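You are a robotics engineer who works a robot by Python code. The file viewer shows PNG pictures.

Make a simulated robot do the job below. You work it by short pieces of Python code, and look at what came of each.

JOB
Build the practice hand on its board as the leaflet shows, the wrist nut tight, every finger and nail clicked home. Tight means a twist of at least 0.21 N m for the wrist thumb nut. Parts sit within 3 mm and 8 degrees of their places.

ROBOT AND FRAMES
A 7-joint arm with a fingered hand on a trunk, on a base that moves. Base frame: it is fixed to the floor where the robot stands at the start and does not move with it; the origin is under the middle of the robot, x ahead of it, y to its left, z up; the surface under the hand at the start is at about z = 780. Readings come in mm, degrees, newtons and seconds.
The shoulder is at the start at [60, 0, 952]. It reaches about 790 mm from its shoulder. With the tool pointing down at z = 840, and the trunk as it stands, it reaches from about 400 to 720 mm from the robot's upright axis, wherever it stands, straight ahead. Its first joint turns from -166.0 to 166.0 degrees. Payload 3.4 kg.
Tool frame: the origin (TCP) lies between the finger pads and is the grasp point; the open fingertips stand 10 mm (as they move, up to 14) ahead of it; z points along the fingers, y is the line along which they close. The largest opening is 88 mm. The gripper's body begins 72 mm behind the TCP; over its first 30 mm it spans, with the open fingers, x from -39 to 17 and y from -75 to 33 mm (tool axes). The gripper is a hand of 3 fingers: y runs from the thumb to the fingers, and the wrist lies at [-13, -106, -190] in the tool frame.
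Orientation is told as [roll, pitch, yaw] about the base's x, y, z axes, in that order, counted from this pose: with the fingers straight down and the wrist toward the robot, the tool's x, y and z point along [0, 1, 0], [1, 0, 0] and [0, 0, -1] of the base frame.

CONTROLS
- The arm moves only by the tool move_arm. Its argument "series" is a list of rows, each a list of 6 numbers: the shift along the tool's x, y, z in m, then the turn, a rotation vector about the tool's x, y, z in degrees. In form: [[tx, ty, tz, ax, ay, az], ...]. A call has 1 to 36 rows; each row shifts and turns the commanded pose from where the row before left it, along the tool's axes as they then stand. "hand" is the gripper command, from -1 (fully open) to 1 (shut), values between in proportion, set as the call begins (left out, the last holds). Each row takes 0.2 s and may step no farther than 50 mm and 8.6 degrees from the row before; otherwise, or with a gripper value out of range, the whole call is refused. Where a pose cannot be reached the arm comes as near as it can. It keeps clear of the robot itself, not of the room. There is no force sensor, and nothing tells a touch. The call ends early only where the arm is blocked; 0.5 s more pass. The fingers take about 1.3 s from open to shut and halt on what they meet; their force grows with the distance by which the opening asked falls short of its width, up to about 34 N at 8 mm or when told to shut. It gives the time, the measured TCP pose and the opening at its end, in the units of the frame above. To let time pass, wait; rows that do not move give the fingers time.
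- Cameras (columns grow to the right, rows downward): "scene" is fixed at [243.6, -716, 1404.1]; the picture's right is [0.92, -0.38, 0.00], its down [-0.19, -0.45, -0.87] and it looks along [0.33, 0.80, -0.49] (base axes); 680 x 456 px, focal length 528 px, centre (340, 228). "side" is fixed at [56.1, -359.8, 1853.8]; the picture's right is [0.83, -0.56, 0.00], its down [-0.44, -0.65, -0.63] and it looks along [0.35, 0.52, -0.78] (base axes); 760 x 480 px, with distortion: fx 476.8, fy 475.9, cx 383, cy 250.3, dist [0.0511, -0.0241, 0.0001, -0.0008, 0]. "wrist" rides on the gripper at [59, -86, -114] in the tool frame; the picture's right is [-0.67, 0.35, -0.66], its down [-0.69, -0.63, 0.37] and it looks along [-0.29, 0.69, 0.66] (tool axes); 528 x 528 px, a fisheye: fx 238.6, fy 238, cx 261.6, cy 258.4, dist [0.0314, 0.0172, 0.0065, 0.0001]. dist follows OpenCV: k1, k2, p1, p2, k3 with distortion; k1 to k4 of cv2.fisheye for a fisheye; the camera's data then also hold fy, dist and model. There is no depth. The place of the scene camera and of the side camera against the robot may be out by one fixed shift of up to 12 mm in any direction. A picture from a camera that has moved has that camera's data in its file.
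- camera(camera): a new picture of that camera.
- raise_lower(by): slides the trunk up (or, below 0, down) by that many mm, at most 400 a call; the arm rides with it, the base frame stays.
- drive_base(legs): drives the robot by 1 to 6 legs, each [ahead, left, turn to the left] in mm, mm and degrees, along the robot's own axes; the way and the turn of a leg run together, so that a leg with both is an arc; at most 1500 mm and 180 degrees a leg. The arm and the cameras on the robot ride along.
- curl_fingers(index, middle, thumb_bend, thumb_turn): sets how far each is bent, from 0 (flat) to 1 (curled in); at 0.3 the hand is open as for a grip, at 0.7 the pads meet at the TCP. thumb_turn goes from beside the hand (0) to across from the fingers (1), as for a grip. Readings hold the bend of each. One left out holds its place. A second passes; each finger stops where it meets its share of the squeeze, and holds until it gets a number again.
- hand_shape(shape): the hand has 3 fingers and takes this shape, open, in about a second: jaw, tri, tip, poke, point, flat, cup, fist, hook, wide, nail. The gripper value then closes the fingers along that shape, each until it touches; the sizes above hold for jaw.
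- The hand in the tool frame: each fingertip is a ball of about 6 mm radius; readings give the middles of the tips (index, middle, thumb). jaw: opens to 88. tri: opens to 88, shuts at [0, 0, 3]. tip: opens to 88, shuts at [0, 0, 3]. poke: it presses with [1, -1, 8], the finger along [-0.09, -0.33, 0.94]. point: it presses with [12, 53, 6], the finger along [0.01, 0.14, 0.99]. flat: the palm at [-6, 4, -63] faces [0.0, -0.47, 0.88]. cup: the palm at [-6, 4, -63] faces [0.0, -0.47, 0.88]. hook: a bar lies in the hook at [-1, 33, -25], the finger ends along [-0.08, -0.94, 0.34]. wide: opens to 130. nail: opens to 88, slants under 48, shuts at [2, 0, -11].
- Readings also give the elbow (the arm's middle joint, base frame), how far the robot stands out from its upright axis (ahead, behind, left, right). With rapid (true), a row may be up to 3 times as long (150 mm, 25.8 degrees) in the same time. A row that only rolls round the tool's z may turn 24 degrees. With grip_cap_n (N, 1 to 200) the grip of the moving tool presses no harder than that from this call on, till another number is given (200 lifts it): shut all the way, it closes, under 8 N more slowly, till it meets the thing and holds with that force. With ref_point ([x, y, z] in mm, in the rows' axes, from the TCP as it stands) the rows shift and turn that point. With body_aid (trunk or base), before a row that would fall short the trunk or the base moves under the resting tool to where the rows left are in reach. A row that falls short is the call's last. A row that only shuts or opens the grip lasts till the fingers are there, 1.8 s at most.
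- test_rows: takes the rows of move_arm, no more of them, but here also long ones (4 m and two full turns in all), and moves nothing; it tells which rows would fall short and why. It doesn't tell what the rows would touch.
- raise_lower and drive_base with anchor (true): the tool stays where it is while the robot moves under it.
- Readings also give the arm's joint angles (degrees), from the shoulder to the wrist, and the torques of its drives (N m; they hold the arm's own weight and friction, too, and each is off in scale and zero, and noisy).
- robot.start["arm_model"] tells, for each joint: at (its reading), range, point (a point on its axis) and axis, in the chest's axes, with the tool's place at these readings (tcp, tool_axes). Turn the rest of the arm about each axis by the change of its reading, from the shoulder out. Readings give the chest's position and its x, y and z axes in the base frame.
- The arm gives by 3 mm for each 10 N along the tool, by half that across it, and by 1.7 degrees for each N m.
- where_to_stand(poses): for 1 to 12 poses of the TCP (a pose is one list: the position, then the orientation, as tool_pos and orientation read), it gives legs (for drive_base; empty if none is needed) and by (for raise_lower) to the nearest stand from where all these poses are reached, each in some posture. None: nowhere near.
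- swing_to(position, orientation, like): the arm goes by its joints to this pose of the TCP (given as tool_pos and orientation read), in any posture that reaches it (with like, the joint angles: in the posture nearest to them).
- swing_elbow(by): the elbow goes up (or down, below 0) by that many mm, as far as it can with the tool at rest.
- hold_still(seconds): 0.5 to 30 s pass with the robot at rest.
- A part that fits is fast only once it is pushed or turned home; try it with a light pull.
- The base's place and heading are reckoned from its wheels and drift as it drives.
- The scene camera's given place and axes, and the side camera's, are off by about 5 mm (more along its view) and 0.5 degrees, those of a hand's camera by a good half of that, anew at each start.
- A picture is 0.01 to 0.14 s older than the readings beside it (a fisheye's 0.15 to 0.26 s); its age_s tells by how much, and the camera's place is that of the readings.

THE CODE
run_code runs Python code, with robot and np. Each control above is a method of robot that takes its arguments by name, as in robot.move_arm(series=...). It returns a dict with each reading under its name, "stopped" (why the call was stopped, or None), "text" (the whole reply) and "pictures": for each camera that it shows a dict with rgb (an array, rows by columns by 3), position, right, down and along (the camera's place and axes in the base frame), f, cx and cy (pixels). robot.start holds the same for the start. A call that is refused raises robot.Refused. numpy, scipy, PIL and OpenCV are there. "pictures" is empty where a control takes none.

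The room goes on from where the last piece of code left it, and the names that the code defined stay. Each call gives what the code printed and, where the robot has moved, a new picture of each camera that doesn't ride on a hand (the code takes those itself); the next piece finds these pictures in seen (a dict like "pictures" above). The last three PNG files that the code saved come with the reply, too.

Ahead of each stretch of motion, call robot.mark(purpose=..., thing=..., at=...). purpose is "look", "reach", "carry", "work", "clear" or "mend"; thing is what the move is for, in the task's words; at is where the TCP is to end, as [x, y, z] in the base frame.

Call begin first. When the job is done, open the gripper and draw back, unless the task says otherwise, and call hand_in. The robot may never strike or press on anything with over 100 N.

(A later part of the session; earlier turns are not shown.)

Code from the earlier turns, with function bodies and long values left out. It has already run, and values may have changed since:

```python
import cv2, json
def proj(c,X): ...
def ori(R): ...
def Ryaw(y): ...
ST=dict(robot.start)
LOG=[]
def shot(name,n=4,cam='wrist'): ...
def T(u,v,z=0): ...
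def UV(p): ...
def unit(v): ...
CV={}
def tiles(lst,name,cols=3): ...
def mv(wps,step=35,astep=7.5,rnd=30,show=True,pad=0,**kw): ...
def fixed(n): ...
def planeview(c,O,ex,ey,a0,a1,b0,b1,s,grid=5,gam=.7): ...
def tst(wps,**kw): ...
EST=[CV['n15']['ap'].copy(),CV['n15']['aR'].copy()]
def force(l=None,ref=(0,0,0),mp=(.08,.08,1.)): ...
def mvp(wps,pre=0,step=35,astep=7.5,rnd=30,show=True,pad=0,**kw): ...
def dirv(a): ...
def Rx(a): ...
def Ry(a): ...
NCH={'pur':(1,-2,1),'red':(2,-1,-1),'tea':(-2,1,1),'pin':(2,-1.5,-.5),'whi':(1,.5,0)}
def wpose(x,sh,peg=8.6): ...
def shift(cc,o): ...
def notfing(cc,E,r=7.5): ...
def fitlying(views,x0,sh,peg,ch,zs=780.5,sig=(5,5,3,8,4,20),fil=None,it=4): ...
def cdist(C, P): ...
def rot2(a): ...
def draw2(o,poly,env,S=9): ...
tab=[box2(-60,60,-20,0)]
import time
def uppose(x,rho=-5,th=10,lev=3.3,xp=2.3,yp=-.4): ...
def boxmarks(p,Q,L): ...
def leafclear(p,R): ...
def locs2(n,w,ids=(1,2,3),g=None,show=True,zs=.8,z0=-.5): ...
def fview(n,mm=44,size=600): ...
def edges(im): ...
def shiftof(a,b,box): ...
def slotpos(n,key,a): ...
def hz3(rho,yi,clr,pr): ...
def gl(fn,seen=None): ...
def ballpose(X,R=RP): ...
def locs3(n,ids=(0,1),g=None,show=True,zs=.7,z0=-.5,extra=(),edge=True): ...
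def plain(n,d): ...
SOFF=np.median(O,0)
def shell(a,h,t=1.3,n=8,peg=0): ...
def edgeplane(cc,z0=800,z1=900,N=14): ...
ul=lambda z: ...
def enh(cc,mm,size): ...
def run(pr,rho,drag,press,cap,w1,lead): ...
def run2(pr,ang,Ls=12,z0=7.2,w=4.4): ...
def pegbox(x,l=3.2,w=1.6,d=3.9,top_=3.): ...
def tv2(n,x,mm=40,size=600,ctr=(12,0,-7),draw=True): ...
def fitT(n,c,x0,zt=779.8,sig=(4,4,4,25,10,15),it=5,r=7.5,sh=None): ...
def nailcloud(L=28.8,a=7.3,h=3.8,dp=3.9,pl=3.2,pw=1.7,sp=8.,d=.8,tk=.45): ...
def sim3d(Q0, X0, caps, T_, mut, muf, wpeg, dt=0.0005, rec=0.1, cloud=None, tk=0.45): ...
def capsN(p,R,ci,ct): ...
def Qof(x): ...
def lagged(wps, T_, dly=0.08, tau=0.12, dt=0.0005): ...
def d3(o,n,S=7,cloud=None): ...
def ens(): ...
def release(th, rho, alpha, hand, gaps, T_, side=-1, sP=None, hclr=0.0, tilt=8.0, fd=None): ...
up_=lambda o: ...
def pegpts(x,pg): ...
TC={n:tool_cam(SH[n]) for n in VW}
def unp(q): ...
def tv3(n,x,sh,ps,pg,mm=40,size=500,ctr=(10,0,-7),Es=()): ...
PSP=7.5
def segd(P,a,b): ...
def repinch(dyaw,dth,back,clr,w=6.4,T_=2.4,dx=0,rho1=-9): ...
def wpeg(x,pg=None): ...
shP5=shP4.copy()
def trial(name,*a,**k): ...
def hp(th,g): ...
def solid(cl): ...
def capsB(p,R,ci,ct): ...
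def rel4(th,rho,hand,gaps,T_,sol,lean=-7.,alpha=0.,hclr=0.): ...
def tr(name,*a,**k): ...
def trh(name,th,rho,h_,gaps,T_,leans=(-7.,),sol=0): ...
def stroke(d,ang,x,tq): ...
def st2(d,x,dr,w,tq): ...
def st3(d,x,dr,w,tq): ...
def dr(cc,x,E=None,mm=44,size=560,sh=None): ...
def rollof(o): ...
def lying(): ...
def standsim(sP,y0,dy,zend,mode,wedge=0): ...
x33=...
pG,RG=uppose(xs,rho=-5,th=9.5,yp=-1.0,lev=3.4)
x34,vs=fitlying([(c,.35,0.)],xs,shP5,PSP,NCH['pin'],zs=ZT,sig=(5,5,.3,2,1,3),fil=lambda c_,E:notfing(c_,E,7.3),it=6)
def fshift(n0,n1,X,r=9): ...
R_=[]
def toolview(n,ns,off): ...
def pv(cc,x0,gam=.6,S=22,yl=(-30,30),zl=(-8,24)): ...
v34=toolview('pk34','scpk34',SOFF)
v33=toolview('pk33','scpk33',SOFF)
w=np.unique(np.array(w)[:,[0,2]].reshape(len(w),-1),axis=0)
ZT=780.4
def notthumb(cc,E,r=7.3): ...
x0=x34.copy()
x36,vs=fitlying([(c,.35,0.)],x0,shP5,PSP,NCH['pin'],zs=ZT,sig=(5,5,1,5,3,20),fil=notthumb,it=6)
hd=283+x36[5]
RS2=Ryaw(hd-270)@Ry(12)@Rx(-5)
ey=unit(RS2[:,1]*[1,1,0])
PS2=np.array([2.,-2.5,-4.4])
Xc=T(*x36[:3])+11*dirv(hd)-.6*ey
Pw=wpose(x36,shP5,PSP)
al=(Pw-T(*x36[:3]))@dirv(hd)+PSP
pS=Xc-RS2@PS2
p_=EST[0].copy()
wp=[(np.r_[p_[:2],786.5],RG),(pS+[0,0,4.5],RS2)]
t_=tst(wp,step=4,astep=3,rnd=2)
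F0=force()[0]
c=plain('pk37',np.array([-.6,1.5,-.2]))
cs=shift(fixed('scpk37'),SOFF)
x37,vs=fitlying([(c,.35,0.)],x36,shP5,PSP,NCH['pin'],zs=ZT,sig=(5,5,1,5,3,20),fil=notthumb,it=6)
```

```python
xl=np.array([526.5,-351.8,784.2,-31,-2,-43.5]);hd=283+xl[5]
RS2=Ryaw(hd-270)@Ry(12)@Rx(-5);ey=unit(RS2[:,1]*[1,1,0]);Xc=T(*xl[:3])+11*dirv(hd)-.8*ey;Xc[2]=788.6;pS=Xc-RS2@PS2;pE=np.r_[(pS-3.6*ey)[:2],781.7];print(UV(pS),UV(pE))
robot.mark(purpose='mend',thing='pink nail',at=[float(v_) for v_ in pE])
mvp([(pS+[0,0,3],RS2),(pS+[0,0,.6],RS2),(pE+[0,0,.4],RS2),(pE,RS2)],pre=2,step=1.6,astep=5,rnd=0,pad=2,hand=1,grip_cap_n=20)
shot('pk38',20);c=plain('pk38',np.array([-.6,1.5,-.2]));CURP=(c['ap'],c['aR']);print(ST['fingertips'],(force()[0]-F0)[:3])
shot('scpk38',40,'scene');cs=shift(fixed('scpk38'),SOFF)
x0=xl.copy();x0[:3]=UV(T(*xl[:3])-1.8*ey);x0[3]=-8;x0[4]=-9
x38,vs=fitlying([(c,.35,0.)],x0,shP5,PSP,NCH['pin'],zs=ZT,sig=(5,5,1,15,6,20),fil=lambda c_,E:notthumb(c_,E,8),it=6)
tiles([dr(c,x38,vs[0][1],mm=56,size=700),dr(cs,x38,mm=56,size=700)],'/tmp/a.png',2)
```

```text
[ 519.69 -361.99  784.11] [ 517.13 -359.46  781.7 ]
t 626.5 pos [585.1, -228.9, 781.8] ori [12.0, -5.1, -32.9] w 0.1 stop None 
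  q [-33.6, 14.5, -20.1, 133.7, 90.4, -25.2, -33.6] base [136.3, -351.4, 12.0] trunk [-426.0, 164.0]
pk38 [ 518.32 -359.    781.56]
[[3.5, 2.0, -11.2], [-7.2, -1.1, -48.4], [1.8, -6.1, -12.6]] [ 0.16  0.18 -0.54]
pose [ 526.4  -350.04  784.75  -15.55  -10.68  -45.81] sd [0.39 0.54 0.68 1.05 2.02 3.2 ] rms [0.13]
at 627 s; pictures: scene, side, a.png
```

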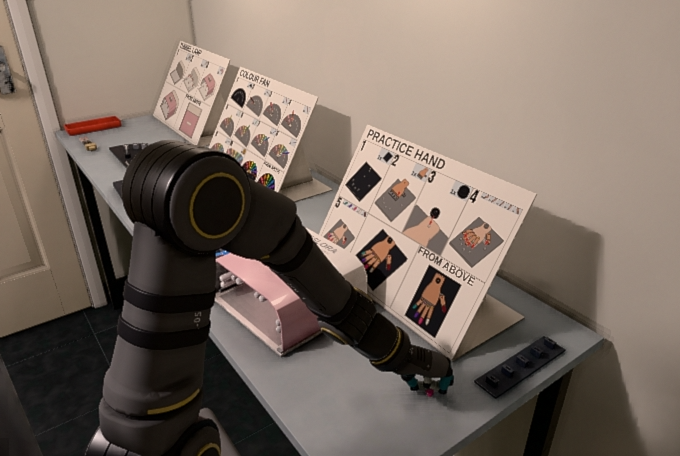

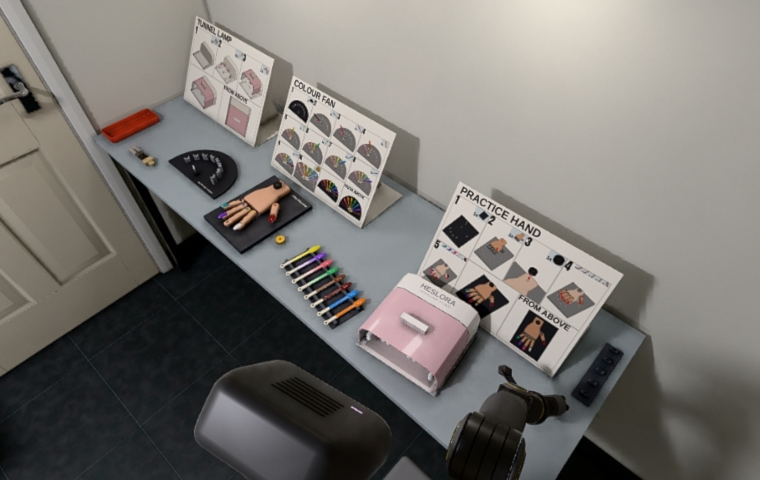

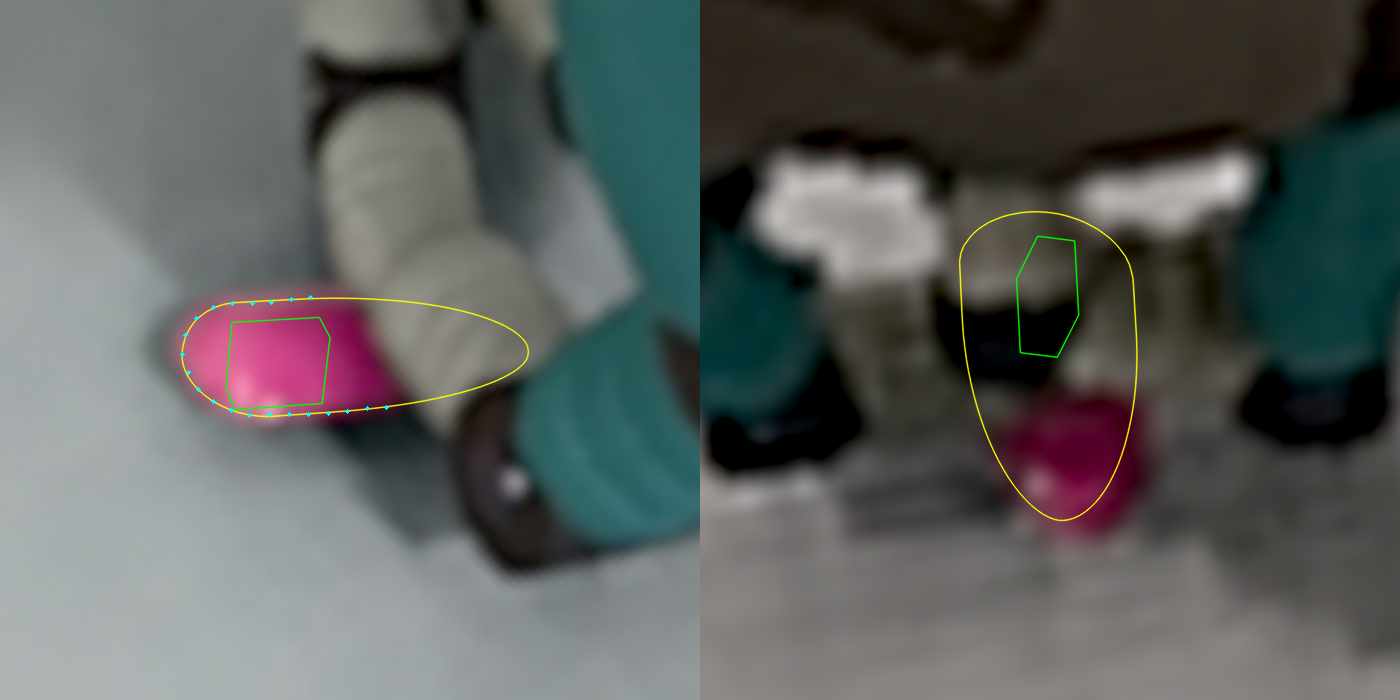

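```python
p_=EST[0]-2.*ey+[0,0,-1.]
mv([(p_,RS2)],step=1.2,rnd=0,pad=2)
shot('pk39',16);c=plain('pk39',np.array([-.6,1.5,-.2]));CURP=(c['ap'],c['aR']);print((force()[0]-F0)[:3])
x0=x38.copy();x0[:3]=UV(T(*x38[:3])-1.*ey);x0[3]=0
x39,vs=fitlying([(c,.35,0.)],x0,shP5,PSP,NCH['pin'],zs=ZT,sig=(5,5,1,15,6,20),fil=lambda c_,E:notthumb(c_,E,8),it=6);ims=[dr(c,x39,vs[0][1],mm=56,size=600)]
if abs(x39[3])<9:
    mv([(p_+[0,0,1.],RS2),(p_+[0,0,2.5],RS2),(p_+[0,0,7],RS2)],step=2.3,rnd=0,pad=1)
    shot('pk40',24);c=plain('pk40',np.array([-.6,1.5,-.2]));CURP=(c['ap'],c['aR']);shot('scpk40',60,'scene');cs=shift(fixed('scpk40'),SOFF)
    x40,vs=fitlying([(c,.35,0.)],x39,shP5,PSP,NCH['pin'],zs=ZT,sig=(5,5,1,15,6,20),fil=lambda c_,E:notthumb(c_,E,8),it=6);ims+=[dr(c,x40,vs[0][1],mm=56,size=600),dr(cs,x40,mm=56,size=600)];print(UV(EST[0]))
tiles(ims,'/tmp/a.png',3)
```

```text
t 627.6 pos [582.4, -229.8, 781.3] ori [12.1, -5.1, -32.9] w 0.1 stop None 
  q [-33.8, 14.4, -19.9, 134.0, 90.2, -25.5, -33.1] base [136.3, -351.4, 12.0] trunk [-426.0, 164.0]
pk39 [ 516.02 -358.62  781.03]
[-1.87  0.22 -0.96]
pose [ 523.88 -349.39  785.28    5.84  -13.16  -37.71] sd [0.31 0.52 0.63 1.24 1.7  2.43] rms [0.09]
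t 629.1 pos [582.0, -228.3, 788.5] ori [12.1, -5.0, -32.8] w 0.1 stop None 
  q [-33.6, 13.0, -19.8, 134.1, 92.5, -25.8, -36.0] base [136.3, -351.4, 12.0] trunk [-426.0, 164.0]
pk40 [ 515.47 -357.64  787.48]
pose [ 524.89 -349.2   785.23    0.76  -13.03  -37.55] sd [0.31 0.48 0.61 1.12 1.65 2.22] rms [0.12]
[ 515.7  -358.06  787.7 ]
at 629 s; pictures: scene, side, a.png
```

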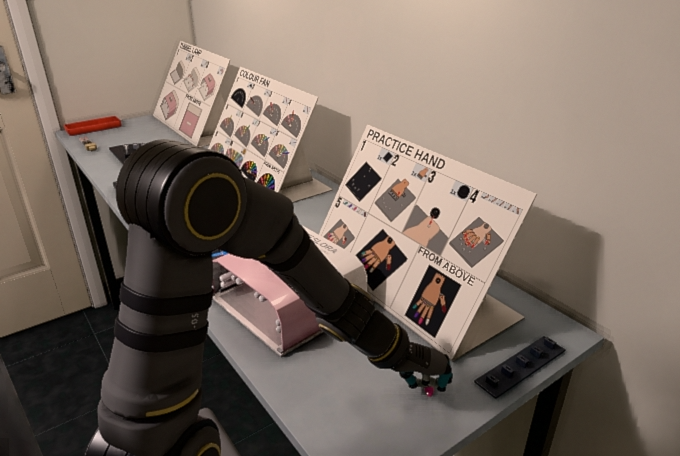

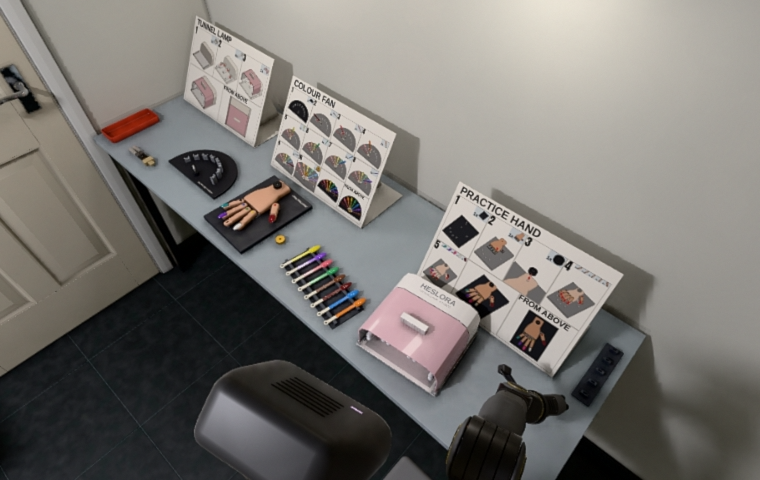

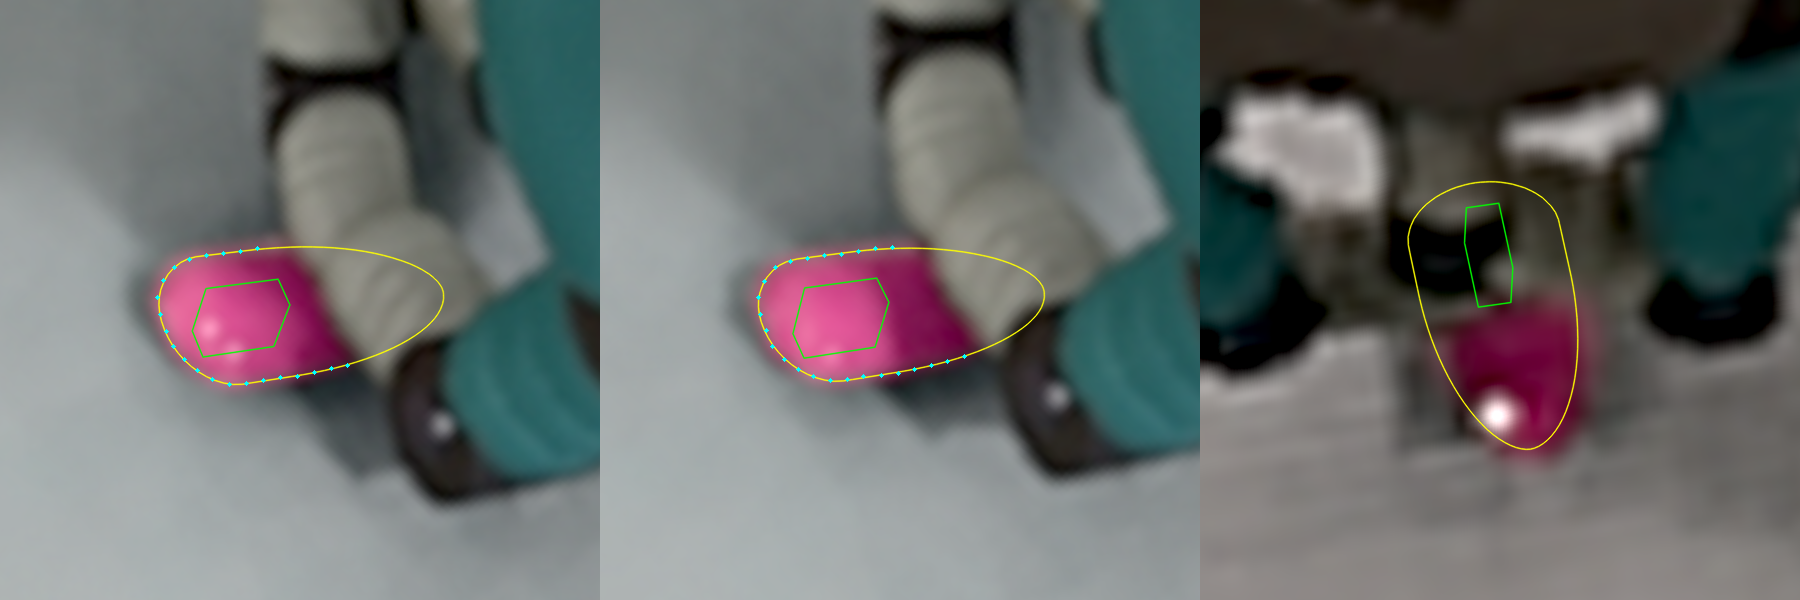

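```python
def arcpoly(a,h,t,L,pw=1.55,n=20):
    hh=h-t;Rr=(a*a+hh*hh)/(2*hh);al=np.arcsin(min(a/Rr,1));q=np.linspace(al,-al,n)
    D=np.r_[[[a,0]],np.c_[Rr*np.sin(q),h-Rr+Rr*np.cos(q)],[[-a,0]]];return [D,np.array([[pw,-L],[pw,.3],[-pw,.3],[-pw,-L]])]
def sim4(poly,q0,hand,T_,par,env,y0=(15,-15),dt=.004,rec=.25):
    # dofs: nail x,z,phi; finger y (index, thumb); finger z (index, thumb). hand(t)->(x,z of the TCP,rho,cap)
    kp,kn,mu,mun,mut,cv,kz=[par[k] for k in('kp','kn','mu','mun','mut','cv','kz')];q=np.array(q0,float);y=np.r_[np.array(y0,float),0,0];out=[];v=np.zeros(7);hp=None
    loc=[];rad=[];own=[];kk=[];mm=[]
    for f_,sg in((0,1),(1,-1)):
        r_,zc,ahead,zb,sl=par['f'][f_];loc+=[[0,zc]]+[[sg*(-ahead+.4+k_),zb+.4+k_*sl] for k_ in(0,.6,1.2,1.9,2.7,3.6)];rad+=[r_]+[.4]*6;own+=[f_]*7;kk+=[kp]+[kn]*6;mm+=[mu]+[mun]*6
    loc=np.array(loc,float);rad=np.array(rad);own=np.array(own)
    for it in range(int(T_/dt)):
        t=it*dt;hx,hz,rho,cap=hand(t);Rh=rot2(-np.radians(rho));ey,ez=Rh[:,0],Rh[:,1];H=np.array([hx,hz]);circ=H+(loc+np.c_[y[own],y[2+own]])@Rh.T
        vh=np.zeros(2) if hp is None else (H-hp)/dt;hp=H;Rn_=rot2(q[2]);K=np.diag([2e-4,2e-4,4e-3,0,0,.05+kz*dt,.05+kz*dt]);g=np.zeros(7);g[1]-=.008;g[2]-=.008*(Rn_@[0,1.4])[0];g[5:]=-kz*y[2:]
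        for f_,sg in((0,1),(1,-1)): K[3+f_,3+f_]=cap/par['vmax'];g[3+f_]=-sg*cap-par['kc']*(y[0]+y[1]+1.)-par['bias']*cap*(y[0]-y[1]<25)
        def add(pen,n,X,k,m,f_,nail=True):
            J=np.zeros((2,7));vo=np.zeros(2)
            if nail:r=X-q[:2];J[:,:2]=np.eye(2);J[:,2]=[-r[1],r[0]]
            if f_ is not None:J[:,3+f_]=-ey;J[:,5+f_]=-ez;vo=vh
            jn=n@J;tg=np.array([-n[1],n[0]]);jt=tg@J;N=k*pen;vt=abs(jt@v-tg@vo);c_=min(cv,m*max(N,1e-4)/(vt+1e-3))
            g[:]+=jn*(N+k*dt*(n@vo))+jt*c_*(tg@vo);K[:]+=np.outer(jn,jn)*k*dt+np.outer(jt,jt)*c_
        for P in poly:
            W=q[:2]+P@Rn_.T;d,Q,n=cdist(circ,W)
            for f_ in(0,1):
                for grp in([7*f_],list(range(7*f_+1,7*f_+7))):
                    i=grp[int(np.argmax(rad[grp]-d[grp]))]
                    if d[i]<rad[i]: add(rad[i]-d[i],-n[i],Q[i],kk[i],mm[i],f_)
            ii=np.where(W[:,1]<0)[0]
            for i in ii[np.argsort(W[ii,1])][:2]: add(-W[i,1],np.array([0,1.]),W[i],30,mut,None)
        for f_ in(0,1):
            i=7*f_+int(np.argmin((circ[:,1]-rad)[7*f_:7*f_+7]))
            if circ[i,1]<rad[i]: add(rad[i]-circ[i,1],np.array([0,-1.]),None,20,mut,f_,False)
        v=np.linalg.solve(K,g);sc=max(1,np.abs(v[:3]*[1,1,7]).max()*dt/.08);v=v/sc;q+=v[:3]*dt;y+=v[3:]*dt
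        if it%int(rec/dt)==0 or it==int(T_/dt)-1: out.append((t,q.copy(),y.copy(),circ.copy(),rad))
    return out
def mkpar(rs):
    return dict(kp=rs.uniform(3,6),kn=10.,mu=rs.uniform(.3,1.1),mun=rs.uniform(.25,.8),mut=rs.uniform(.3,.9),cv=10**rs.uniform(-1.3,.5),kz=rs.uniform(1.5,4),vmax=10.,kc=rs.uniform(.05,.5),bias=rs.uniform(0,.15),
        f=[(rs.uniform(5.6,6.1),10.35,rs.uniform(3.8,5.4),rs.uniform(3.6,4.6),rs.uniform(.1,.35)),(rs.uniform(6.4,7.),11.8,rs.uniform(3.2,5.4),rs.uniform(3.7,5.),rs.uniform(.0,.3))],t=rs.uniform(.2,1.),L=rs.uniform(3.,3.9),dh=rs.normal(0,.3),hs=rs.uniform(.85,1.05))
def pinch(pr,a,h,L,hT,rho,off,cap=5,lift=True):
    pl=arcpoly(a,h*pr['hs'],pr['t'],L)
    o=sim4(pl,[off-7*np.sin(np.radians(-rho)),L,0],lambda t:(0,hT+np.clip(t-1.3,0,.6)*8,rho,cap),2.1 if lift else 1.3,pr,None,y0=(a+7,-a-8),dt=.007,rec=.21);return o,pl
def touchh(pr,rho): return -(pr['f'][1][3]*np.cos(np.radians(rho))+(16.7-pr['f'][1][2])*np.sin(np.radians(rho)))
rs=np.random.default_rng(5);PARS=[mkpar(rs) for _ in range(40)];t0=time.time();OB=[]
for pr in PARS:
    o,pl=pinch(pr,7.2,4.,pr['L'],touchh(pr,-5)-.4+pr['dh'],-5,-.5,lift=False);OB.append(o)
print(time.time()-t0,[(round(np.degrees(o[-1][1][2])),round(o[-1][2][0]-o[-1][2][1],1)) for o in OB])
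tiles([draw2((o[-1][0],o[-1][1],o[-1][2],o[-1][3],o[-1][4]),arcpoly(7.2,4*pr['hs'],pr['t'],pr['L']),tab) for o,pr in list(zip(OB,PARS))[:15]],'/tmp/a.png',5)
```

```text
13.484357833862305 [(-47, np.float64(18.7)), (0, np.float64(20.2)), (-1, np.float64(19.6)), (-46, np.float64(19.3)), (-6, np.float64(21.5)), (1, np.float64(18.3)), (-1, np.float64(19.0)), (1, np.float64(18.8)), (-3, np.float64(19.8)), (0, np.float64(20.5)), (1, np.float64(16.0)), (2, np.float64(17.2)), (1, np.float64(18.2)), (-2, np.float64(20.0)), (-1, np.float64(23.6)), (1, np.float64(17.2)), (2, np.float64(18.3)), (0, np.float64(20.0)), (1, np.float64(16.8)), (2, np.float64(17.1)), (1, np.float64(16.5)), (-1, np.float64(20.3)), (2, np.float64(18.0)), (2, np.float64(16.3)), (-1, np.float64(20.8)), (1, np.float64(17.5)), (1, np.float64(18.5)), (0, np.float64(16.7)), (3, np.float64(18.7)), (0, np.float64(18.0)), (2, np.float64(17.3)), (1, np.float64(17.0)), (-3, np.float64(21.1)), (1, np.float64(18.1)), (-12, np.float64(20.4)), (-5, np.float64(19.3)), (-1, np.float64(17.4)), (2, np.float64(17.4)), (-1, np.float64(20.9)), (-2, np.float64(20.2))]
at 629 s; pictures: a.png
```

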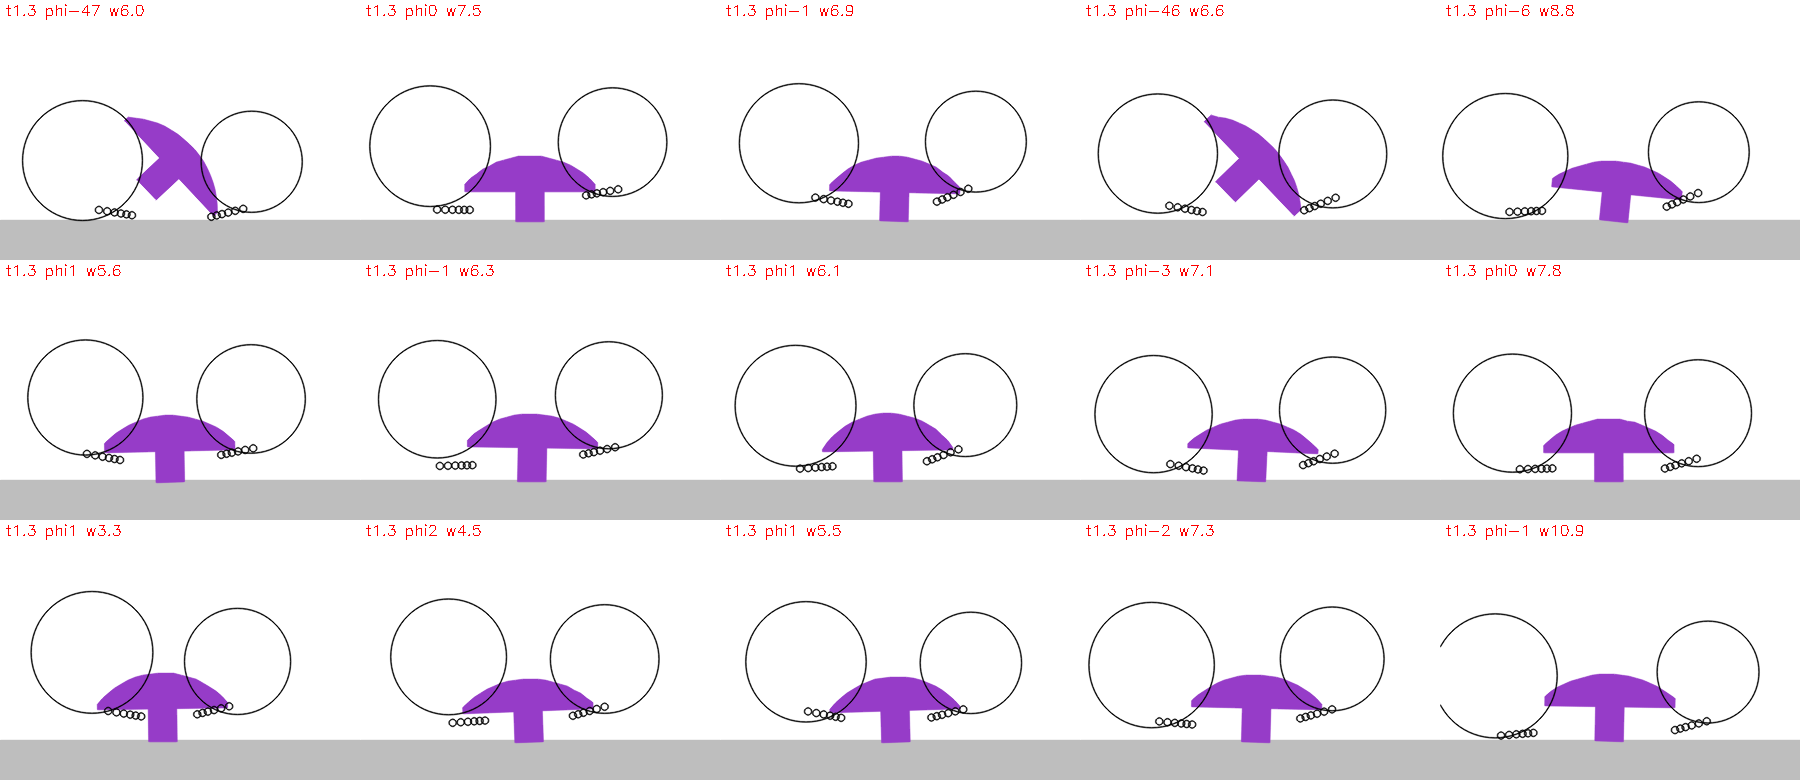

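```python
def showp(pr): return {k:(np.round(v,2).tolist()) for k,v in pr.items() if k not in('kn','vmax')}
for i in(0,3,34): print(showp(PARS[i]))
KEEP=[PARS[0],PARS[3]];ALL=[];t0=time.time()
def tryp(pr):
    pl=arcpoly(7.2,4*pr['hs'],pr['t'],pr['L']);hT=touchh(pr,-5)-.4+pr['dh']
    o=sim4(pl,[-.5-.61,pr['L'],0],lambda t:(0,hT,-5,5),1.15,pr,None,y0=(13.6,-15.),dt=.009,rec=.6);return np.degrees(o[-1][1][2]),o[-1][2][0]-o[-1][2][1]
while time.time()-t0<110:
    pr=mkpar(rs);r=tryp(pr);ALL.append((pr,r))
    if r[0]<-33:KEEP.append(pr)
print(len(ALL),len(KEEP))
vec=lambda pr:np.r_[[pr[k] for k in('kp','mu','mun','mut','kz','kc','bias','t','L','dh','hs')],np.log10(pr['cv']),np.array(pr['f'])[:,[0,2,3,4]].ravel()]
A_=np.array([vec(p) for p,r in ALL]);K_=np.array([vec(p) for p in KEEP])
for n,a,b,s in zip('kp mu mun mut kz kc bias t L dh hs lcv ri ai zi si rt at zt st'.split(),A_.mean(0),K_.mean(0),A_.std(0)): print(n,'%.2f -> %.2f (%.1f sd)'%(a,b,(b-a)/s))
```

```text
{'kp': 5.42, 'mu': 0.95, 'mun': 0.53, 'mut': 0.47, 'cv': 0.06, 'kz': 2.46, 'kc': 0.23, 'bias': 0.01, 'f': [[5.62, 10.35, 5.4, 4.25, 0.16], [6.66, 11.8, 5.34, 4.87, 0.25]], 't': 0.51, 'L': 3.44, 'dh': -0.19, 'hs': 0.86}
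{'kp': 5.05, 'mu': 0.67, 'mun': 0.37, 'mut': 0.68, 'cv': 0.08, 'kz': 3.23, 'kc': 0.34, 'bias': 0.06, 'f': [[6.0, 10.35, 4.11, 3.99, 0.3], [6.63, 11.8, 4.77, 4.5, 0.28]], 't': 0.99, 'L': 3.65, 'dh': 0.29, 'hs': 0.88}
{'kp': 3.38, 'mu': 0.34, 'mun': 0.27, 'mut': 0.75, 'cv': 2.04, 'kz': 1.86, 'kc': 0.41, 'bias': 0.01, 'f': [[6.02, 10.35, 4.92, 4.07, 0.22], [6.53, 11.8, 5.25, 4.05, 0.08]], 't': 0.82, 'L': 3.52, 'dh': 0.09, 'hs': 0.96}
510 12
kp 4.50 -> 4.80 (0.3 sd)
mu 0.70 -> 0.68 (-0.1 sd)
mun 0.52 -> 0.56 (0.3 sd)
mut 0.61 -> 0.59 (-0.1 sd)
kz 2.73 -> 3.12 (0.5 sd)
kc 0.28 -> 0.33 (0.4 sd)
bias 0.08 -> 0.07 (-0.0 sd)
t 0.61 -> 0.76 (0.7 sd)
L 3.45 -> 3.72 (1.1 sd)
dh 0.02 -> -0.07 (-0.3 sd)
hs 0.95 -> 0.92 (-0.6 sd)
lcv -0.42 -> -1.15 (-1.4 sd)
ri 5.84 -> 5.83 (-0.1 sd)
ai 4.57 -> 4.58 (0.0 sd)
zi 4.11 -> 4.11 (0.0 sd)
si 0.22 -> 0.21 (-0.2 sd)
rt 6.70 -> 6.71 (0.0 sd)
at 4.31 -> 4.70 (0.6 sd)
zt 4.34 -> 4.73 (1.0 sd)
st 0.15 -> 0.19 (0.4 sd)
at 629 s; pictures: none, as the robot has not moved
```

```python
def mkpar2(rs):
    pr=mkpar(rs);pr.update(cv=10**rs.uniform(-1.7,0),t=rs.uniform(.2,2.),L=rs.uniform(2.8,4.5),dh=rs.normal(0,.5),mu=rs.uniform(.25,1.1))
    pr['f']=[(rs.uniform(5.5,6.1),10.35,rs.uniform(3.5,5.8),rs.uniform(3.5,5.2),rs.uniform(.05,.4)),(rs.uniform(6.,7.),11.8,rs.uniform(3.,6.),rs.uniform(3.4,5.6),rs.uniform(.0,.35))];return pr
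K2=[];A2=[];t0=time.time()
while time.time()-t0<170:
    pr=mkpar2(rs);r=tryp(pr);A2.append((pr,r))
    if r[0]<-33:K2.append((pr,r))
print(len(A2),len(K2),[(round(r[0]),round(float(r[1]),1)) for p,r in K2])
A_=np.array([vec(p) for p,r in A2]);K_=np.array([vec(p) for p,r in K2])
for n,a,b,s in zip('kp mu mun mut kz kc bias t L dh hs lcv ri ai zi si rt at zt st'.split(),A_.mean(0),K_.mean(0),A_.std(0)): print(n,'%.2f -> %.2f (%.1f sd)'%(a,b,(b-a)/s))
```

```text
797 180 [(-54, 18.2), (-43, 21.0), (-35, 20.8), (-53, 17.9), (-53, 19.1), (-49, 18.8), (-50, 18.5), (-45, 19.5), (-50, 18.7), (-50, 18.2), (-49, 19.0), (-47, 18.2), (-55, 17.3), (-42, 19.3), (-51, 17.8), (-48, 19.3), (-49, 18.5), (-56, 17.6), (-40, 19.6), (-43, 19.5), (-34, 19.7), (-52, 18.3), (-40, 21.5), (-43, 19.2), (-53, 17.7), (-51, 18.4), (-39, 20.4), (-49, 17.9), (-37, 22.0), (-52, 19.1), (-45, 18.0), (-54, 18.9), (-58, 17.7), (-51, 17.5), (-54, 18.0), (-42, 21.6), (-49, 19.0), (-54, 18.9), (-53, 19.3), (-43, 19.3), (-58, 17.6), (-36, 20.4), (-52, 18.3), (-50, 18.6), (-47, 18.6), (-53, 18.7), (-33, 20.3), (-46, 17.7), (-48, 19.0), (-51, 17.6), (-51, 18.2), (-49, 19.3), (-50, 19.0), (-52, 18.4), (-34, 19.0), (-50, 18.4), (-53, 18.7), (-34, 20.7), (-39, 20.7), (-50, 18.2), (-54, 18.1), (-45, 19.3), (-33, 20.9), (-54, 17.7), (-51, 18.0), (-46, 19.0), (-56, 18.7), (-50, 18.5), (-51, 18.9), (-52, 18.8), (-45, 19.5), (-54, 17.7), (-53, 17.8), (-49, 18.6), (-49, 18.2), (-50, 17.8), (-49, 19.0), (-45, 19.6), (-53, 18.5), (-50, 18.3), (-51, 19.1), (-50, 18.2), (-52, 17.5), (-53, 18.9), (-38, 19.8), (-47, 19.9), (-49, 20.3), (-38, 21.5), (-49, 18.7), (-49, 19.4), (-49, 17.8), (-52, 18.5), (-42, 20.0), (-33, 19.5), (-50, 19.4), (-37, 20.2), (-53, 17.9), (-46, 19.7), (-49, 19.8), (-48, 18.2), (-52, 18.2), (-52, 18.0),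 (-34, 19.7), (-53, 17.7), (-51, 18.6), (-54, 18.4), (-54, 18.8), (-51, 19.5), (-47, 20.3), (-37, 20.3), (-51, 19.3), (-52, 19.4), (-51, 18.6), (-39, 20.4), (-50, 18.1), (-51, 18.3), (-56, 17.5), (-57, 18.5), (-52, 18.6), (-49, 19.7), (-47, 18.7), (-51, 18.1), (-56, 17.7), (-44, 18.0), (-51, 18.4), (-54, 16.8), (-51, 18.1), (-48, 18.9), (-33, 21.0), (-40, 20.7), (-54, 17.0), (-53, 18.4), (-50, 18.8), (-49, 17.2), (-49, 18.2), (-50, 18.8), (-55, 17.5), (-37, 20.0), (-50, 18.2), (-49, 19.7), (-50, 18.2), (-55, 17.6), (-54, 19.2), (-45, 20.6), (-52, 18.7), (-39, 19.7), (-48, 18.3), (-40, 20.1), (-36, 19.7), (-53, 18.9), (-51, 18.4), (-56, 18.2), (-43, 20.3), (-50, 18.7), (-40, 20.2), (-50, 18.4), (-40, 18.9), (-53, 17.2), (-38, 20.8), (-49, 18.5), (-53, 17.4), (-50, 18.1), (-45, 19.4), (-50, 20.2), (-52, 18.3), (-51, 17.7), (-47, 18.4), (-38, 18.8), (-43, 19.8), (-52, 19.2), (-42, 19.9), (-53, 17.8), (-50, 17.9), (-40, 19.6), (-49, 18.3), (-37, 19.4), (-52, 19.7), (-48, 20.7), (-42, 21.2), (-47, 19.5)]
kp 4.42 -> 4.59 (0.2 sd)
mu 0.67 -> 0.66 (-0.0 sd)
mun 0.53 -> 0.52 (-0.0 sd)
mut 0.61 -> 0.58 (-0.2 sd)
kz 2.73 -> 2.75 (0.0 sd)
kc 0.27 -> 0.26 (-0.1 sd)
bias 0.07 -> 0.08 (0.0 sd)
t 1.10 -> 1.27 (0.3 sd)
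L 3.65 -> 3.86 (0.4 sd)
dh -0.00 -> -0.11 (-0.2 sd)
hs 0.95 -> 0.95 (-0.0 sd)
lcv -0.85 -> -1.29 (-0.9 sd)
ri 5.80 -> 5.80 (-0.0 sd)
ai 4.60 -> 4.51 (-0.1 sd)
zi 4.35 -> 4.31 (-0.1 sd)
si 0.22 -> 0.22 (-0.1 sd)
rt 6.50 -> 6.51 (0.0 sd)
at 4.48 -> 4.55 (0.1 sd)
zt 4.49 -> 4.81 (0.5 sd)
st 0.17 -> 0.17 (-0.0 sd)
at 629 s; pictures: none, as the robot has not moved
```

```python
t0=time.time();GOOD=[]
def full(pr,a,h,L,hT,rho,off=-.5,cap=5):
    pl=arcpoly(a,h*pr['hs'],pr['t']*a/7.2,L)
    o=sim4(pl,[off-7*np.sin(np.radians(-rho)),L,0],lambda t:(0,hT+np.clip(t-1.15,0,.6)*8,rho,cap),2.3,pr,None,y0=(a+6.4,-a-7.8),dt=.009,rec=1.15)
    q=o[-1][1];return np.degrees(q[2])+rho,q[1]-L,o[-1][2][0]-o[-1][2][1],o
for pr,r in K2:
    if not(-53<r[0]<-39 and 17.7<r[1]<19.6):continue
    r_=full(pr,5.95,3.4,pr['L']+.3,touchh(pr,-5)+.5,-5)
    if abs(r_[0]+5.5)<9 and r_[1]>2 and 16.5<r_[2]<21:GOOD.append(pr)
print(len(GOOD),time.time()-t0)
G_=GOOD[:24];TAB={}
for rho in(-5,-1,3):
    row=[]
    for up in(0,.9,1.8):
        res=[]
        for pr in G_:
            hT=touchh(pr,-5)-.4+pr['dh']+up-(-1.0 if False else 0)*0;r_=full(pr,7.2,4.,pr['L'],hT,rho);res.append(r_[:3])
        res=np.array(res);TAB[rho,up]=res;row.append('up%.1f ok %d rolled %d/%d left %d'%(up,((abs(res[:,0]+5)<14)&(res[:,1]>2)).sum(),(res[:,0]<-19).sum(),(res[:,0]>9).sum(),(res[:,1]<=2).sum()))
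    print(rho,row)
print(time.time()-t0)
```

```text
3 29.513202667236328
-5 ['up0.0 ok 0 rolled 3/0 left 0', 'up0.9 ok 1 rolled 2/0 left 0', 'up1.8 ok 3 rolled 0/0 left 0']
-1 ['up0.0 ok 0 rolled 0/3 left 0', 'up0.9 ok 2 rolled 0/1 left 0', 'up1.8 ok 3 rolled 0/0 left 0']
3 ['up0.0 ok 0 rolled 0/3 left 0', 'up0.9 ok 1 rolled 0/2 left 0', 'up1.8 ok 3 rolled 0/0 left 0']
40.35321068763733
at 629 s; pictures: none, as the robot has not moved
```

```python
t0=time.time();G_=GOOD+[p for p,r in K2 if -53<r[0]<-39 and 17.7<r[1]<19.6 and p not in GOOD][:27];TAB={}
for rho in(-5,-2):
    for up in(1.,1.6,2.2,2.8,3.4):
        res=np.array([full(pr,7.2,4.,pr['L'],touchh(pr,-5)-.4+pr['dh']+up,rho)[:3] for pr in G_]);TAB[rho,up]=res
        st=['L' if r[1]<=2 else '-' if r[0]<-19 else '+' if r[0]>9 else '.' for r in res];print(rho,up,''.join(st),st.count('.'))
print(time.time()-t0)
```

```text
-5 1.0 --.-------.-...-.-...-..-.---. 13
-5 1.6 ........................-...L. 28
-5 2.2 ............LL........L.L..... 26
-5 2.8 ............LL........L..L.L.. 25
-5 3.4 .LL..L....L.LLL...LL.....L.... 20
-2 1.0 ....++.+.+.....+.....L..+.+.+. 21
-2 1.6 .............L..........+...L. 27
-2 2.2 ............LL........L.+..L.. 25
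-2 2.8 ..L.........LL..L.....L..L.L.L 22
-2 3.4 .LLL..L...L.L.LL...L.......... 21
123.00145268440247
at 629 s; pictures: none, as the robot has not moved
```

```python
c=CV['pk40'];CURP=(c['ap'],c['aR']);x0=x40.copy();x0[4]=-10;x0[2]=784.1
x40b,vs=fitlying([(c,.35,0.)],x0,shP5,PSP,NCH['pin'],zs=ZT,sig=(5,5,.3,2,.7,20),fil=lambda c_,E:notthumb(c_,E,8),it=5)
xs=x40b.copy();xs[:3]=UV(T(*xs[:3])+.7*(EST[0]-c['ap'])*[1,1,0]);xs[3]=0;xs[2]=784.1
pG,RG=uppose(xs,rho=-4.5,th=11,yp=-.5,xp=2.6);pG[2]=778.6;print(xs,UV(pG),ori(RG),RG.T@(T(*xs[:3])-pG))
robot.mark(purpose='reach',thing='pink nail',at=[float(v_) for v_ in pG])
wp=[(pG+[0,0,10],RG),(pG+[0,0,5],RG)]
t_=tst(wp+[(pG,RG)],step=5,astep=5,rnd=2);assert t_['text'].startswith('every')
mv(wp,step=4,astep=5,rnd=2,pad=2,hand=.545,grip_cap_n=20);F0=force()[0]
shot('pk41',30);c=plain('pk41',np.array([-.6,1.5,-.2]));CURP=(c['ap'],c['aR']);print(ST['fingertips'],UV(EST[0]))
shot('scpk41',60,'scene');cs=shift(fixed('scpk41'),SOFF)
x41,vs=fitlying([(c,.35,0.)],xs,shP5,PSP,NCH['pin'],zs=ZT,sig=(5,5,.3,2,.7,20),fil=lambda c_,E:notthumb(c_,E,7.8),it=6);print('root in tool',c['aR'].T@(T(*x41[:3])-c['ap']),'planned',RG.T@(T(*xs[:3])-EST[0]))
tiles([dr(c,x41,vs[0][1],mm=56,size=700),dr(cs,x41,mm=56,size=700)],'/tmp/a.png',2)
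```

```text
pose [ 525.37 -350.03  784.15    0.68  -10.19  -40.4 ] sd [0.16 0.2  0.24 1.01 0.6  1.49] rms [0.15]
[ 525.53 -350.32  784.1     0.    -10.19  -40.4 ] [ 525.79 -352.05  778.6 ] [ 11.03  -4.42 -28.26] [ 2.17 -0.91 -5.27]
6 every row is in reach
fingertips at the last pose, as now bent (base frame): [[593.0, -220.0, 790.0], [579.0, -232.0, 825.0], [585.0, -218.0, 790.0]]
t 630.7 pos [591.3, -219.8, 783.4] ori [11.0, -4.6, -29.5] w 21.3 stop None 
  q [-32.9, 15.3, -19.6, 131.5, 92.5, -23.3, -39.0] base [136.3, -351.4, 12.0] trunk [-426.0, 164.0]
pk41 [ 526.32 -350.6   783.32]
[[1.9, 16.2, -11.9], [-7.7, -3.6, -39.5], [1.8, -16.9, -11.2]] [ 525.79 -352.05  783.6 ]
pose [ 524.44 -349.08  784.14    1.01   -9.82  -40.66] sd [0.19 0.22 0.25 1.39 0.61 1.01] rms [0.22]
root in tool [ 0.08 -2.34 -1.01] planned [ 1.22 -1.3  -0.38]
at 631 s; pictures: scene, side, a.png
```

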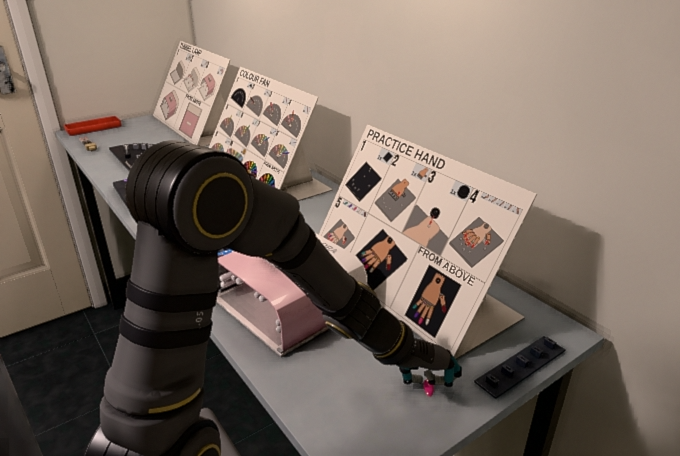

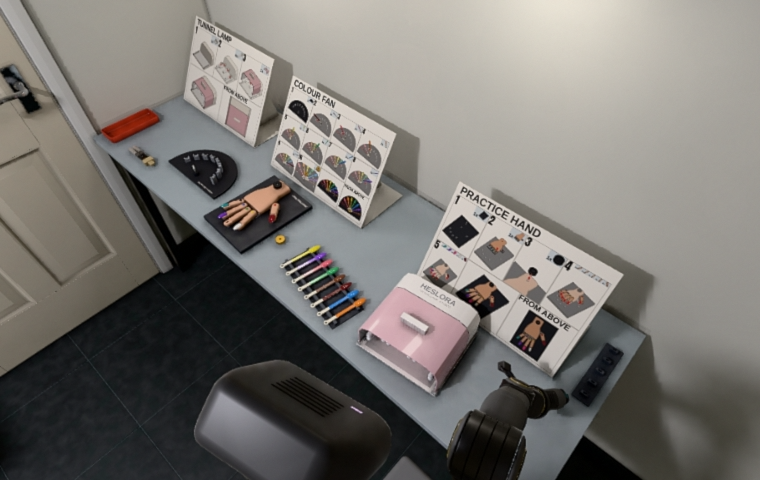

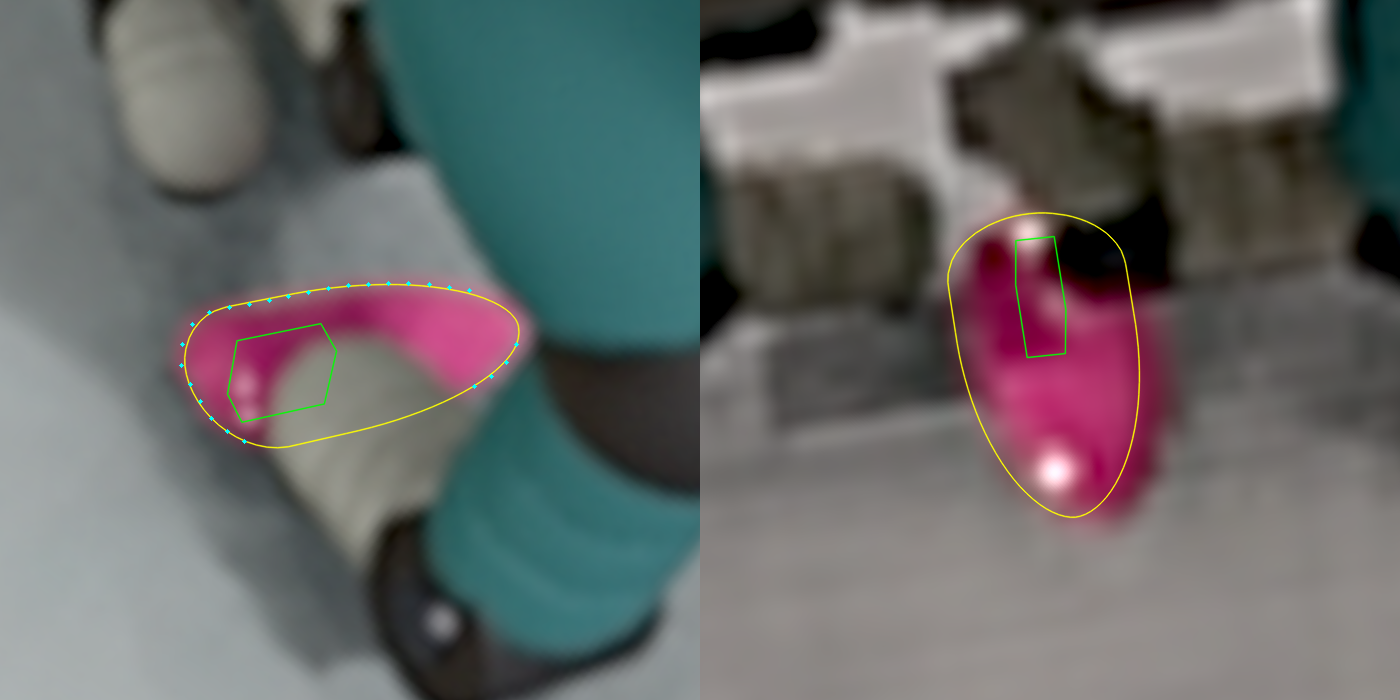

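```python
def flat(cc,x0,yl=(-45,45),zl=(-34,30),S=8):
    Y,Zz=np.meshgrid(np.arange(yl[0],yl[1],1/S),np.arange(zl[1],zl[0],-1/S));P=np.stack([Y*0+x0,Y,-Zz],-1);uv=proj(cc,P.reshape(-1,3)).reshape(*Y.shape,2).astype(np.float32)
    return cv2.remap(cc['rgb'].astype(np.float32),uv[...,0],uv[...,1],cv2.INTER_CUBIC),Y[0],Zz[:,0]
def handshift(a,b):
    A,Y,Zz=a;B=b[0];o=[]
    for (y0,y1,z0,z1) in((-41,-20,-4,26),(16,38,-4,26)):
        i=(Zz>z0)&(Zz<z1);j=(Y>y0)&(Y<y1);i0,j0=np.argmax(i),np.argmax(j);Tm=np.log(A[i][:,j].clip(0)+10);W=np.log(B[i0-24:i0+i.sum()+24,j0-24:j0+j.sum()+24].clip(0)+10)
        m=cv2.matchTemplate(W,Tm,cv2.TM_CCOEFF_NORMED);k=np.unravel_index(m.argmax(),m.shape);o.append([(k[1]-24)/8,-(k[0]-24)/8,m.max()])
    return np.array(o)
def nailmid(b):
    B,Y,Zz=b;pk=(B[...,0]-B[...,1]).clip(0)/(B.sum(2)+60);pk=np.clip(pk-.05,0,None);pk=np.minimum(pk,.6*pk.max());rows=np.nonzero(pk.sum(1)>.3*pk.sum(1).max())[0];zt=Zz[rows[-1]]
    return zt,[float((pk[np.abs(Zz-(zt+d))<1.5].sum(0)*Y).sum()/pk[np.abs(Zz-(zt+d))<1.5].sum()) for d in(3,7,11,15)]
FL={}
def relpose(n):
    FL[n]=flat(toolview(n,'sc'+n,SOFF),2.);hs=handshift(FL.setdefault('pk33',flat(toolview('pk33','scpk33',SOFF),2.)),FL[n]);zt,ym=nailmid(FL[n]);dy=hs[:,0].mean()+.5;dz=hs[:,1].mean()
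    c=CV[n];print(n,'hand shift',np.round(hs,2).tolist(),'\n   tip apparent z %.2f'%(zt-dz),'mid y',np.round(np.array(ym)-dy,2));return zt-dz,np.array(ym)-dy
for n,x in(('pk33',x33),('pk34',x34),('pk41',x41)):
    zt,ym=relpose(n);c=CV[n];v=toolview(n,'sc'+n,SOFF);rt=c['aR'].T@(T(*x[:3])-c['ap']);ry=unit(rt-TC['pk21']['position']);Pt=(wpose(x,shP5,PSP)-c['ap'])@c['aR']
    for dl in(-2,0,2):
        P=Pt+dl*ry/ry[2];d=P-v['position'];Q=v['position']+d*((2-v['position'][0])/d[:,:1]);za=-Q[:,2];z0=za.min()
        print('    root',np.round(rt+dl*ry/ry[2],2),'tip z %.2f'%z0,'mid',np.round([(Q[np.abs(za-z0-d_)<1.5,1].max()+Q[np.abs(za-z0-d_)<1.5,1].min())/2 for d_ in(3,7,11,15)],2))
```

```text
pk33 hand shift [[0.0, 0.0, 1.0], [0.0, 0.0, 1.0]] 
   tip apparent z -33.75 mid y [ 1.2   1.05  0.44 -0.24]
    root [ 2.12 -2.21  0.15] tip z -32.11 mid [-0.73 -1.14 -1.14 -1.4 ]
    root [ 1.18 -0.77  2.15] tip z -35.72 mid [0.86 0.44 0.43 0.09]
    root [0.24 0.67 4.15] tip z -39.35 mid [2.46 2.03 2.01 1.66]
pk34 hand shift [[-1.25, -0.12, 0.78], [-1.12, 0.62, 0.98]] 
   tip apparent z -24.75 mid y [2.3  2.31 1.71 0.89]
    root [ 3.   -2.01 -9.17] tip z -21.60 mid [-0.4  -0.84 -0.87 -1.22]
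    root [ 2.   -0.44 -7.17] tip z -25.26 mid [1.3  0.85 0.82 0.45]
    root [ 0.99  1.12 -5.17] tip z -28.93 mid [3.   2.55 2.51 2.13]
pk41 hand shift [[-0.62, 0.25, 0.94], [-0.38, 0.5, 0.97]] 
   tip apparent z -34.25 mid y [1.14 0.96 0.25 0.08]
    root [ 1.06 -3.79 -3.01] tip z -31.72 mid [-2.73 -3.07 -3.02 -3.28]
    root [ 0.08 -2.34 -1.01] tip z -35.45 mid [-1.17 -1.31 -1.48 -1.75]
    root [-0.9  -0.89  0.99] tip z -39.20 mid [ 0.39  0.25  0.06 -0.07]
at 631 s; pictures: none, as the robot has not moved
```

```python
flat.__defaults__=((-45,45),(-48,30),8);FL={}
def depth(n,x,show=True):
    zt,ym=relpose(n);c=CV[n];v=toolview(n,'sc'+n,SOFF);rt=c['aR'].T@(T(*x[:3])-c['ap']);ry=unit(rt-TC['pk21']['position']);Pt=(wpose(x,shP5,PSP)-c['ap'])@c['aR'];o=[]
    for dl in(0,2):
        P=Pt+dl*ry/ry[2];d=P-v['position'];Q=v['position']+d*((2-v['position'][0])/d[:,:1]);za=-Q[:,2];z0=za.min()
        o.append([z0,np.mean([(Q[np.abs(za-z0-d_)<1.5,1].max()+Q[np.abs(za-z0-d_)<1.5,1].min())/2 for d_ in(3,7,11,15)])])
    o=np.array(o);dl=(np.array([zt,ym.mean()])-o[0])/(o[1]-o[0])*2;print('   root',np.round(rt,2),'z by tip %.2f, by middle %.2f'%tuple(rt[2]+dl));return rt[2]+dl
for n,x in(('pk33',x33),('pk34',x34),('pk41',x41)): depth(n,x)
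tiles([np.clip(255*(FL[n][0].clip(0)/255)**.6,0,255).astype(np.uint8) for n in('pk33','pk34','pk41')],'/tmp/a.png',3)
```

```text
pk33 hand shift [[0.0, 0.0, 1.0], [0.0, 0.0, 1.0]] 
   tip apparent z -33.75 mid y [ 1.2   1.05  0.44 -0.24]
   root [ 1.18 -0.77  2.15] z by tip 1.06, by middle 2.35
pk34 hand shift [[-1.25, -0.12, 0.78], [-1.12, 0.62, 0.98]] 
   tip apparent z -24.75 mid y [2.3  2.31 1.71 0.89]
   root [ 2.   -0.44 -7.17] z by tip -7.45, by middle -6.05
pk41 hand shift [[-0.62, 0.25, 0.94], [-0.38, 0.5, 0.97]] 
   tip apparent z -34.50 mid y [1.1  1.02 0.27 0.1 ]
   root [ 0.08 -2.34 -1.01] z by tip -1.52, by middle 1.57
at 631 s; pictures: none, as the robot has not moved
```

```python
rz=lambda pr:-(pr['L']-(touchh(pr,-5)-.4+pr['dh']))
print('root z of the set',np.round([rz(p) for p in G_],1).tolist())
K3=[p for p,r in K2 if rz(p)>-7.5 and -55<r[0]<-37];t0=time.time();n_=0
while time.time()-t0<70:
    pr=mkpar2(rs)
    if rz(pr)<-7.4 or rz(pr)>-6.:continue
    n_+=1;r=tryp(pr)
    if -55<r[0]<-37:K3.append(pr)
print(n_,len(K3));K3=sorted(K3,key=rz)[-24:];print(np.round([rz(p) for p in K3],1).tolist())
for rho in(-5,-2):
    for up in(.6,1.2,1.8,2.4):
        res=np.array([full(pr,7.2,4.,pr['L'],touchh(pr,-5)-.4+pr['dh']+up,rho)[:3] for pr in K3])
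        st=['L' if r[1]<=2 else '-' if r[0]<-19 else '+' if r[0]>9 else '.' for r in res];print(rho,up,''.join(st),st.count('.'))
print(time.time()-t0)
```

```text
root z of the set [-7.7, -8.2, -8.3, -7.9, -8.5, -8.0, -8.7, -8.5, -9.0, -9.3, -8.2, -8.4, -7.9, -7.8, -8.6, -8.6, -7.6, -8.2, -7.9, -8.3, -8.1, -9.2, -7.6, -7.8, -8.3, -8.1, -8.8, -7.4, -9.6, -7.8]
425 39
[-7.2, -7.2, -7.2, -7.2, -7.2, -7.2, -7.2, -7.2, -7.2, -7.2, -7.2, -7.1, -7.1, -7.1, -7.1, -7.1, -7.0, -7.0, -7.0, -6.9, -6.9, -6.9, -6.7, -6.7]
-5 0.6 .....-..L.+...LL.-...L.- 16
-5 1.2 .L........L...L......LL. 19
-5 1.8 LL........L.L.L.L..L.LL. 15
-5 2.4 LLL....L....L.L.L-LL.L.. 13
-2 0.6 L.........+...L......... 21
-2 1.2 L.........L...L.L....LL. 18
-2 1.8 LL........L...L.LL.L.LL. 15
-2 2.4 LLL....L.L..LLL.L-...... 14
154.146479845047
at 631 s; pictures: none, as the robot has not moved
```

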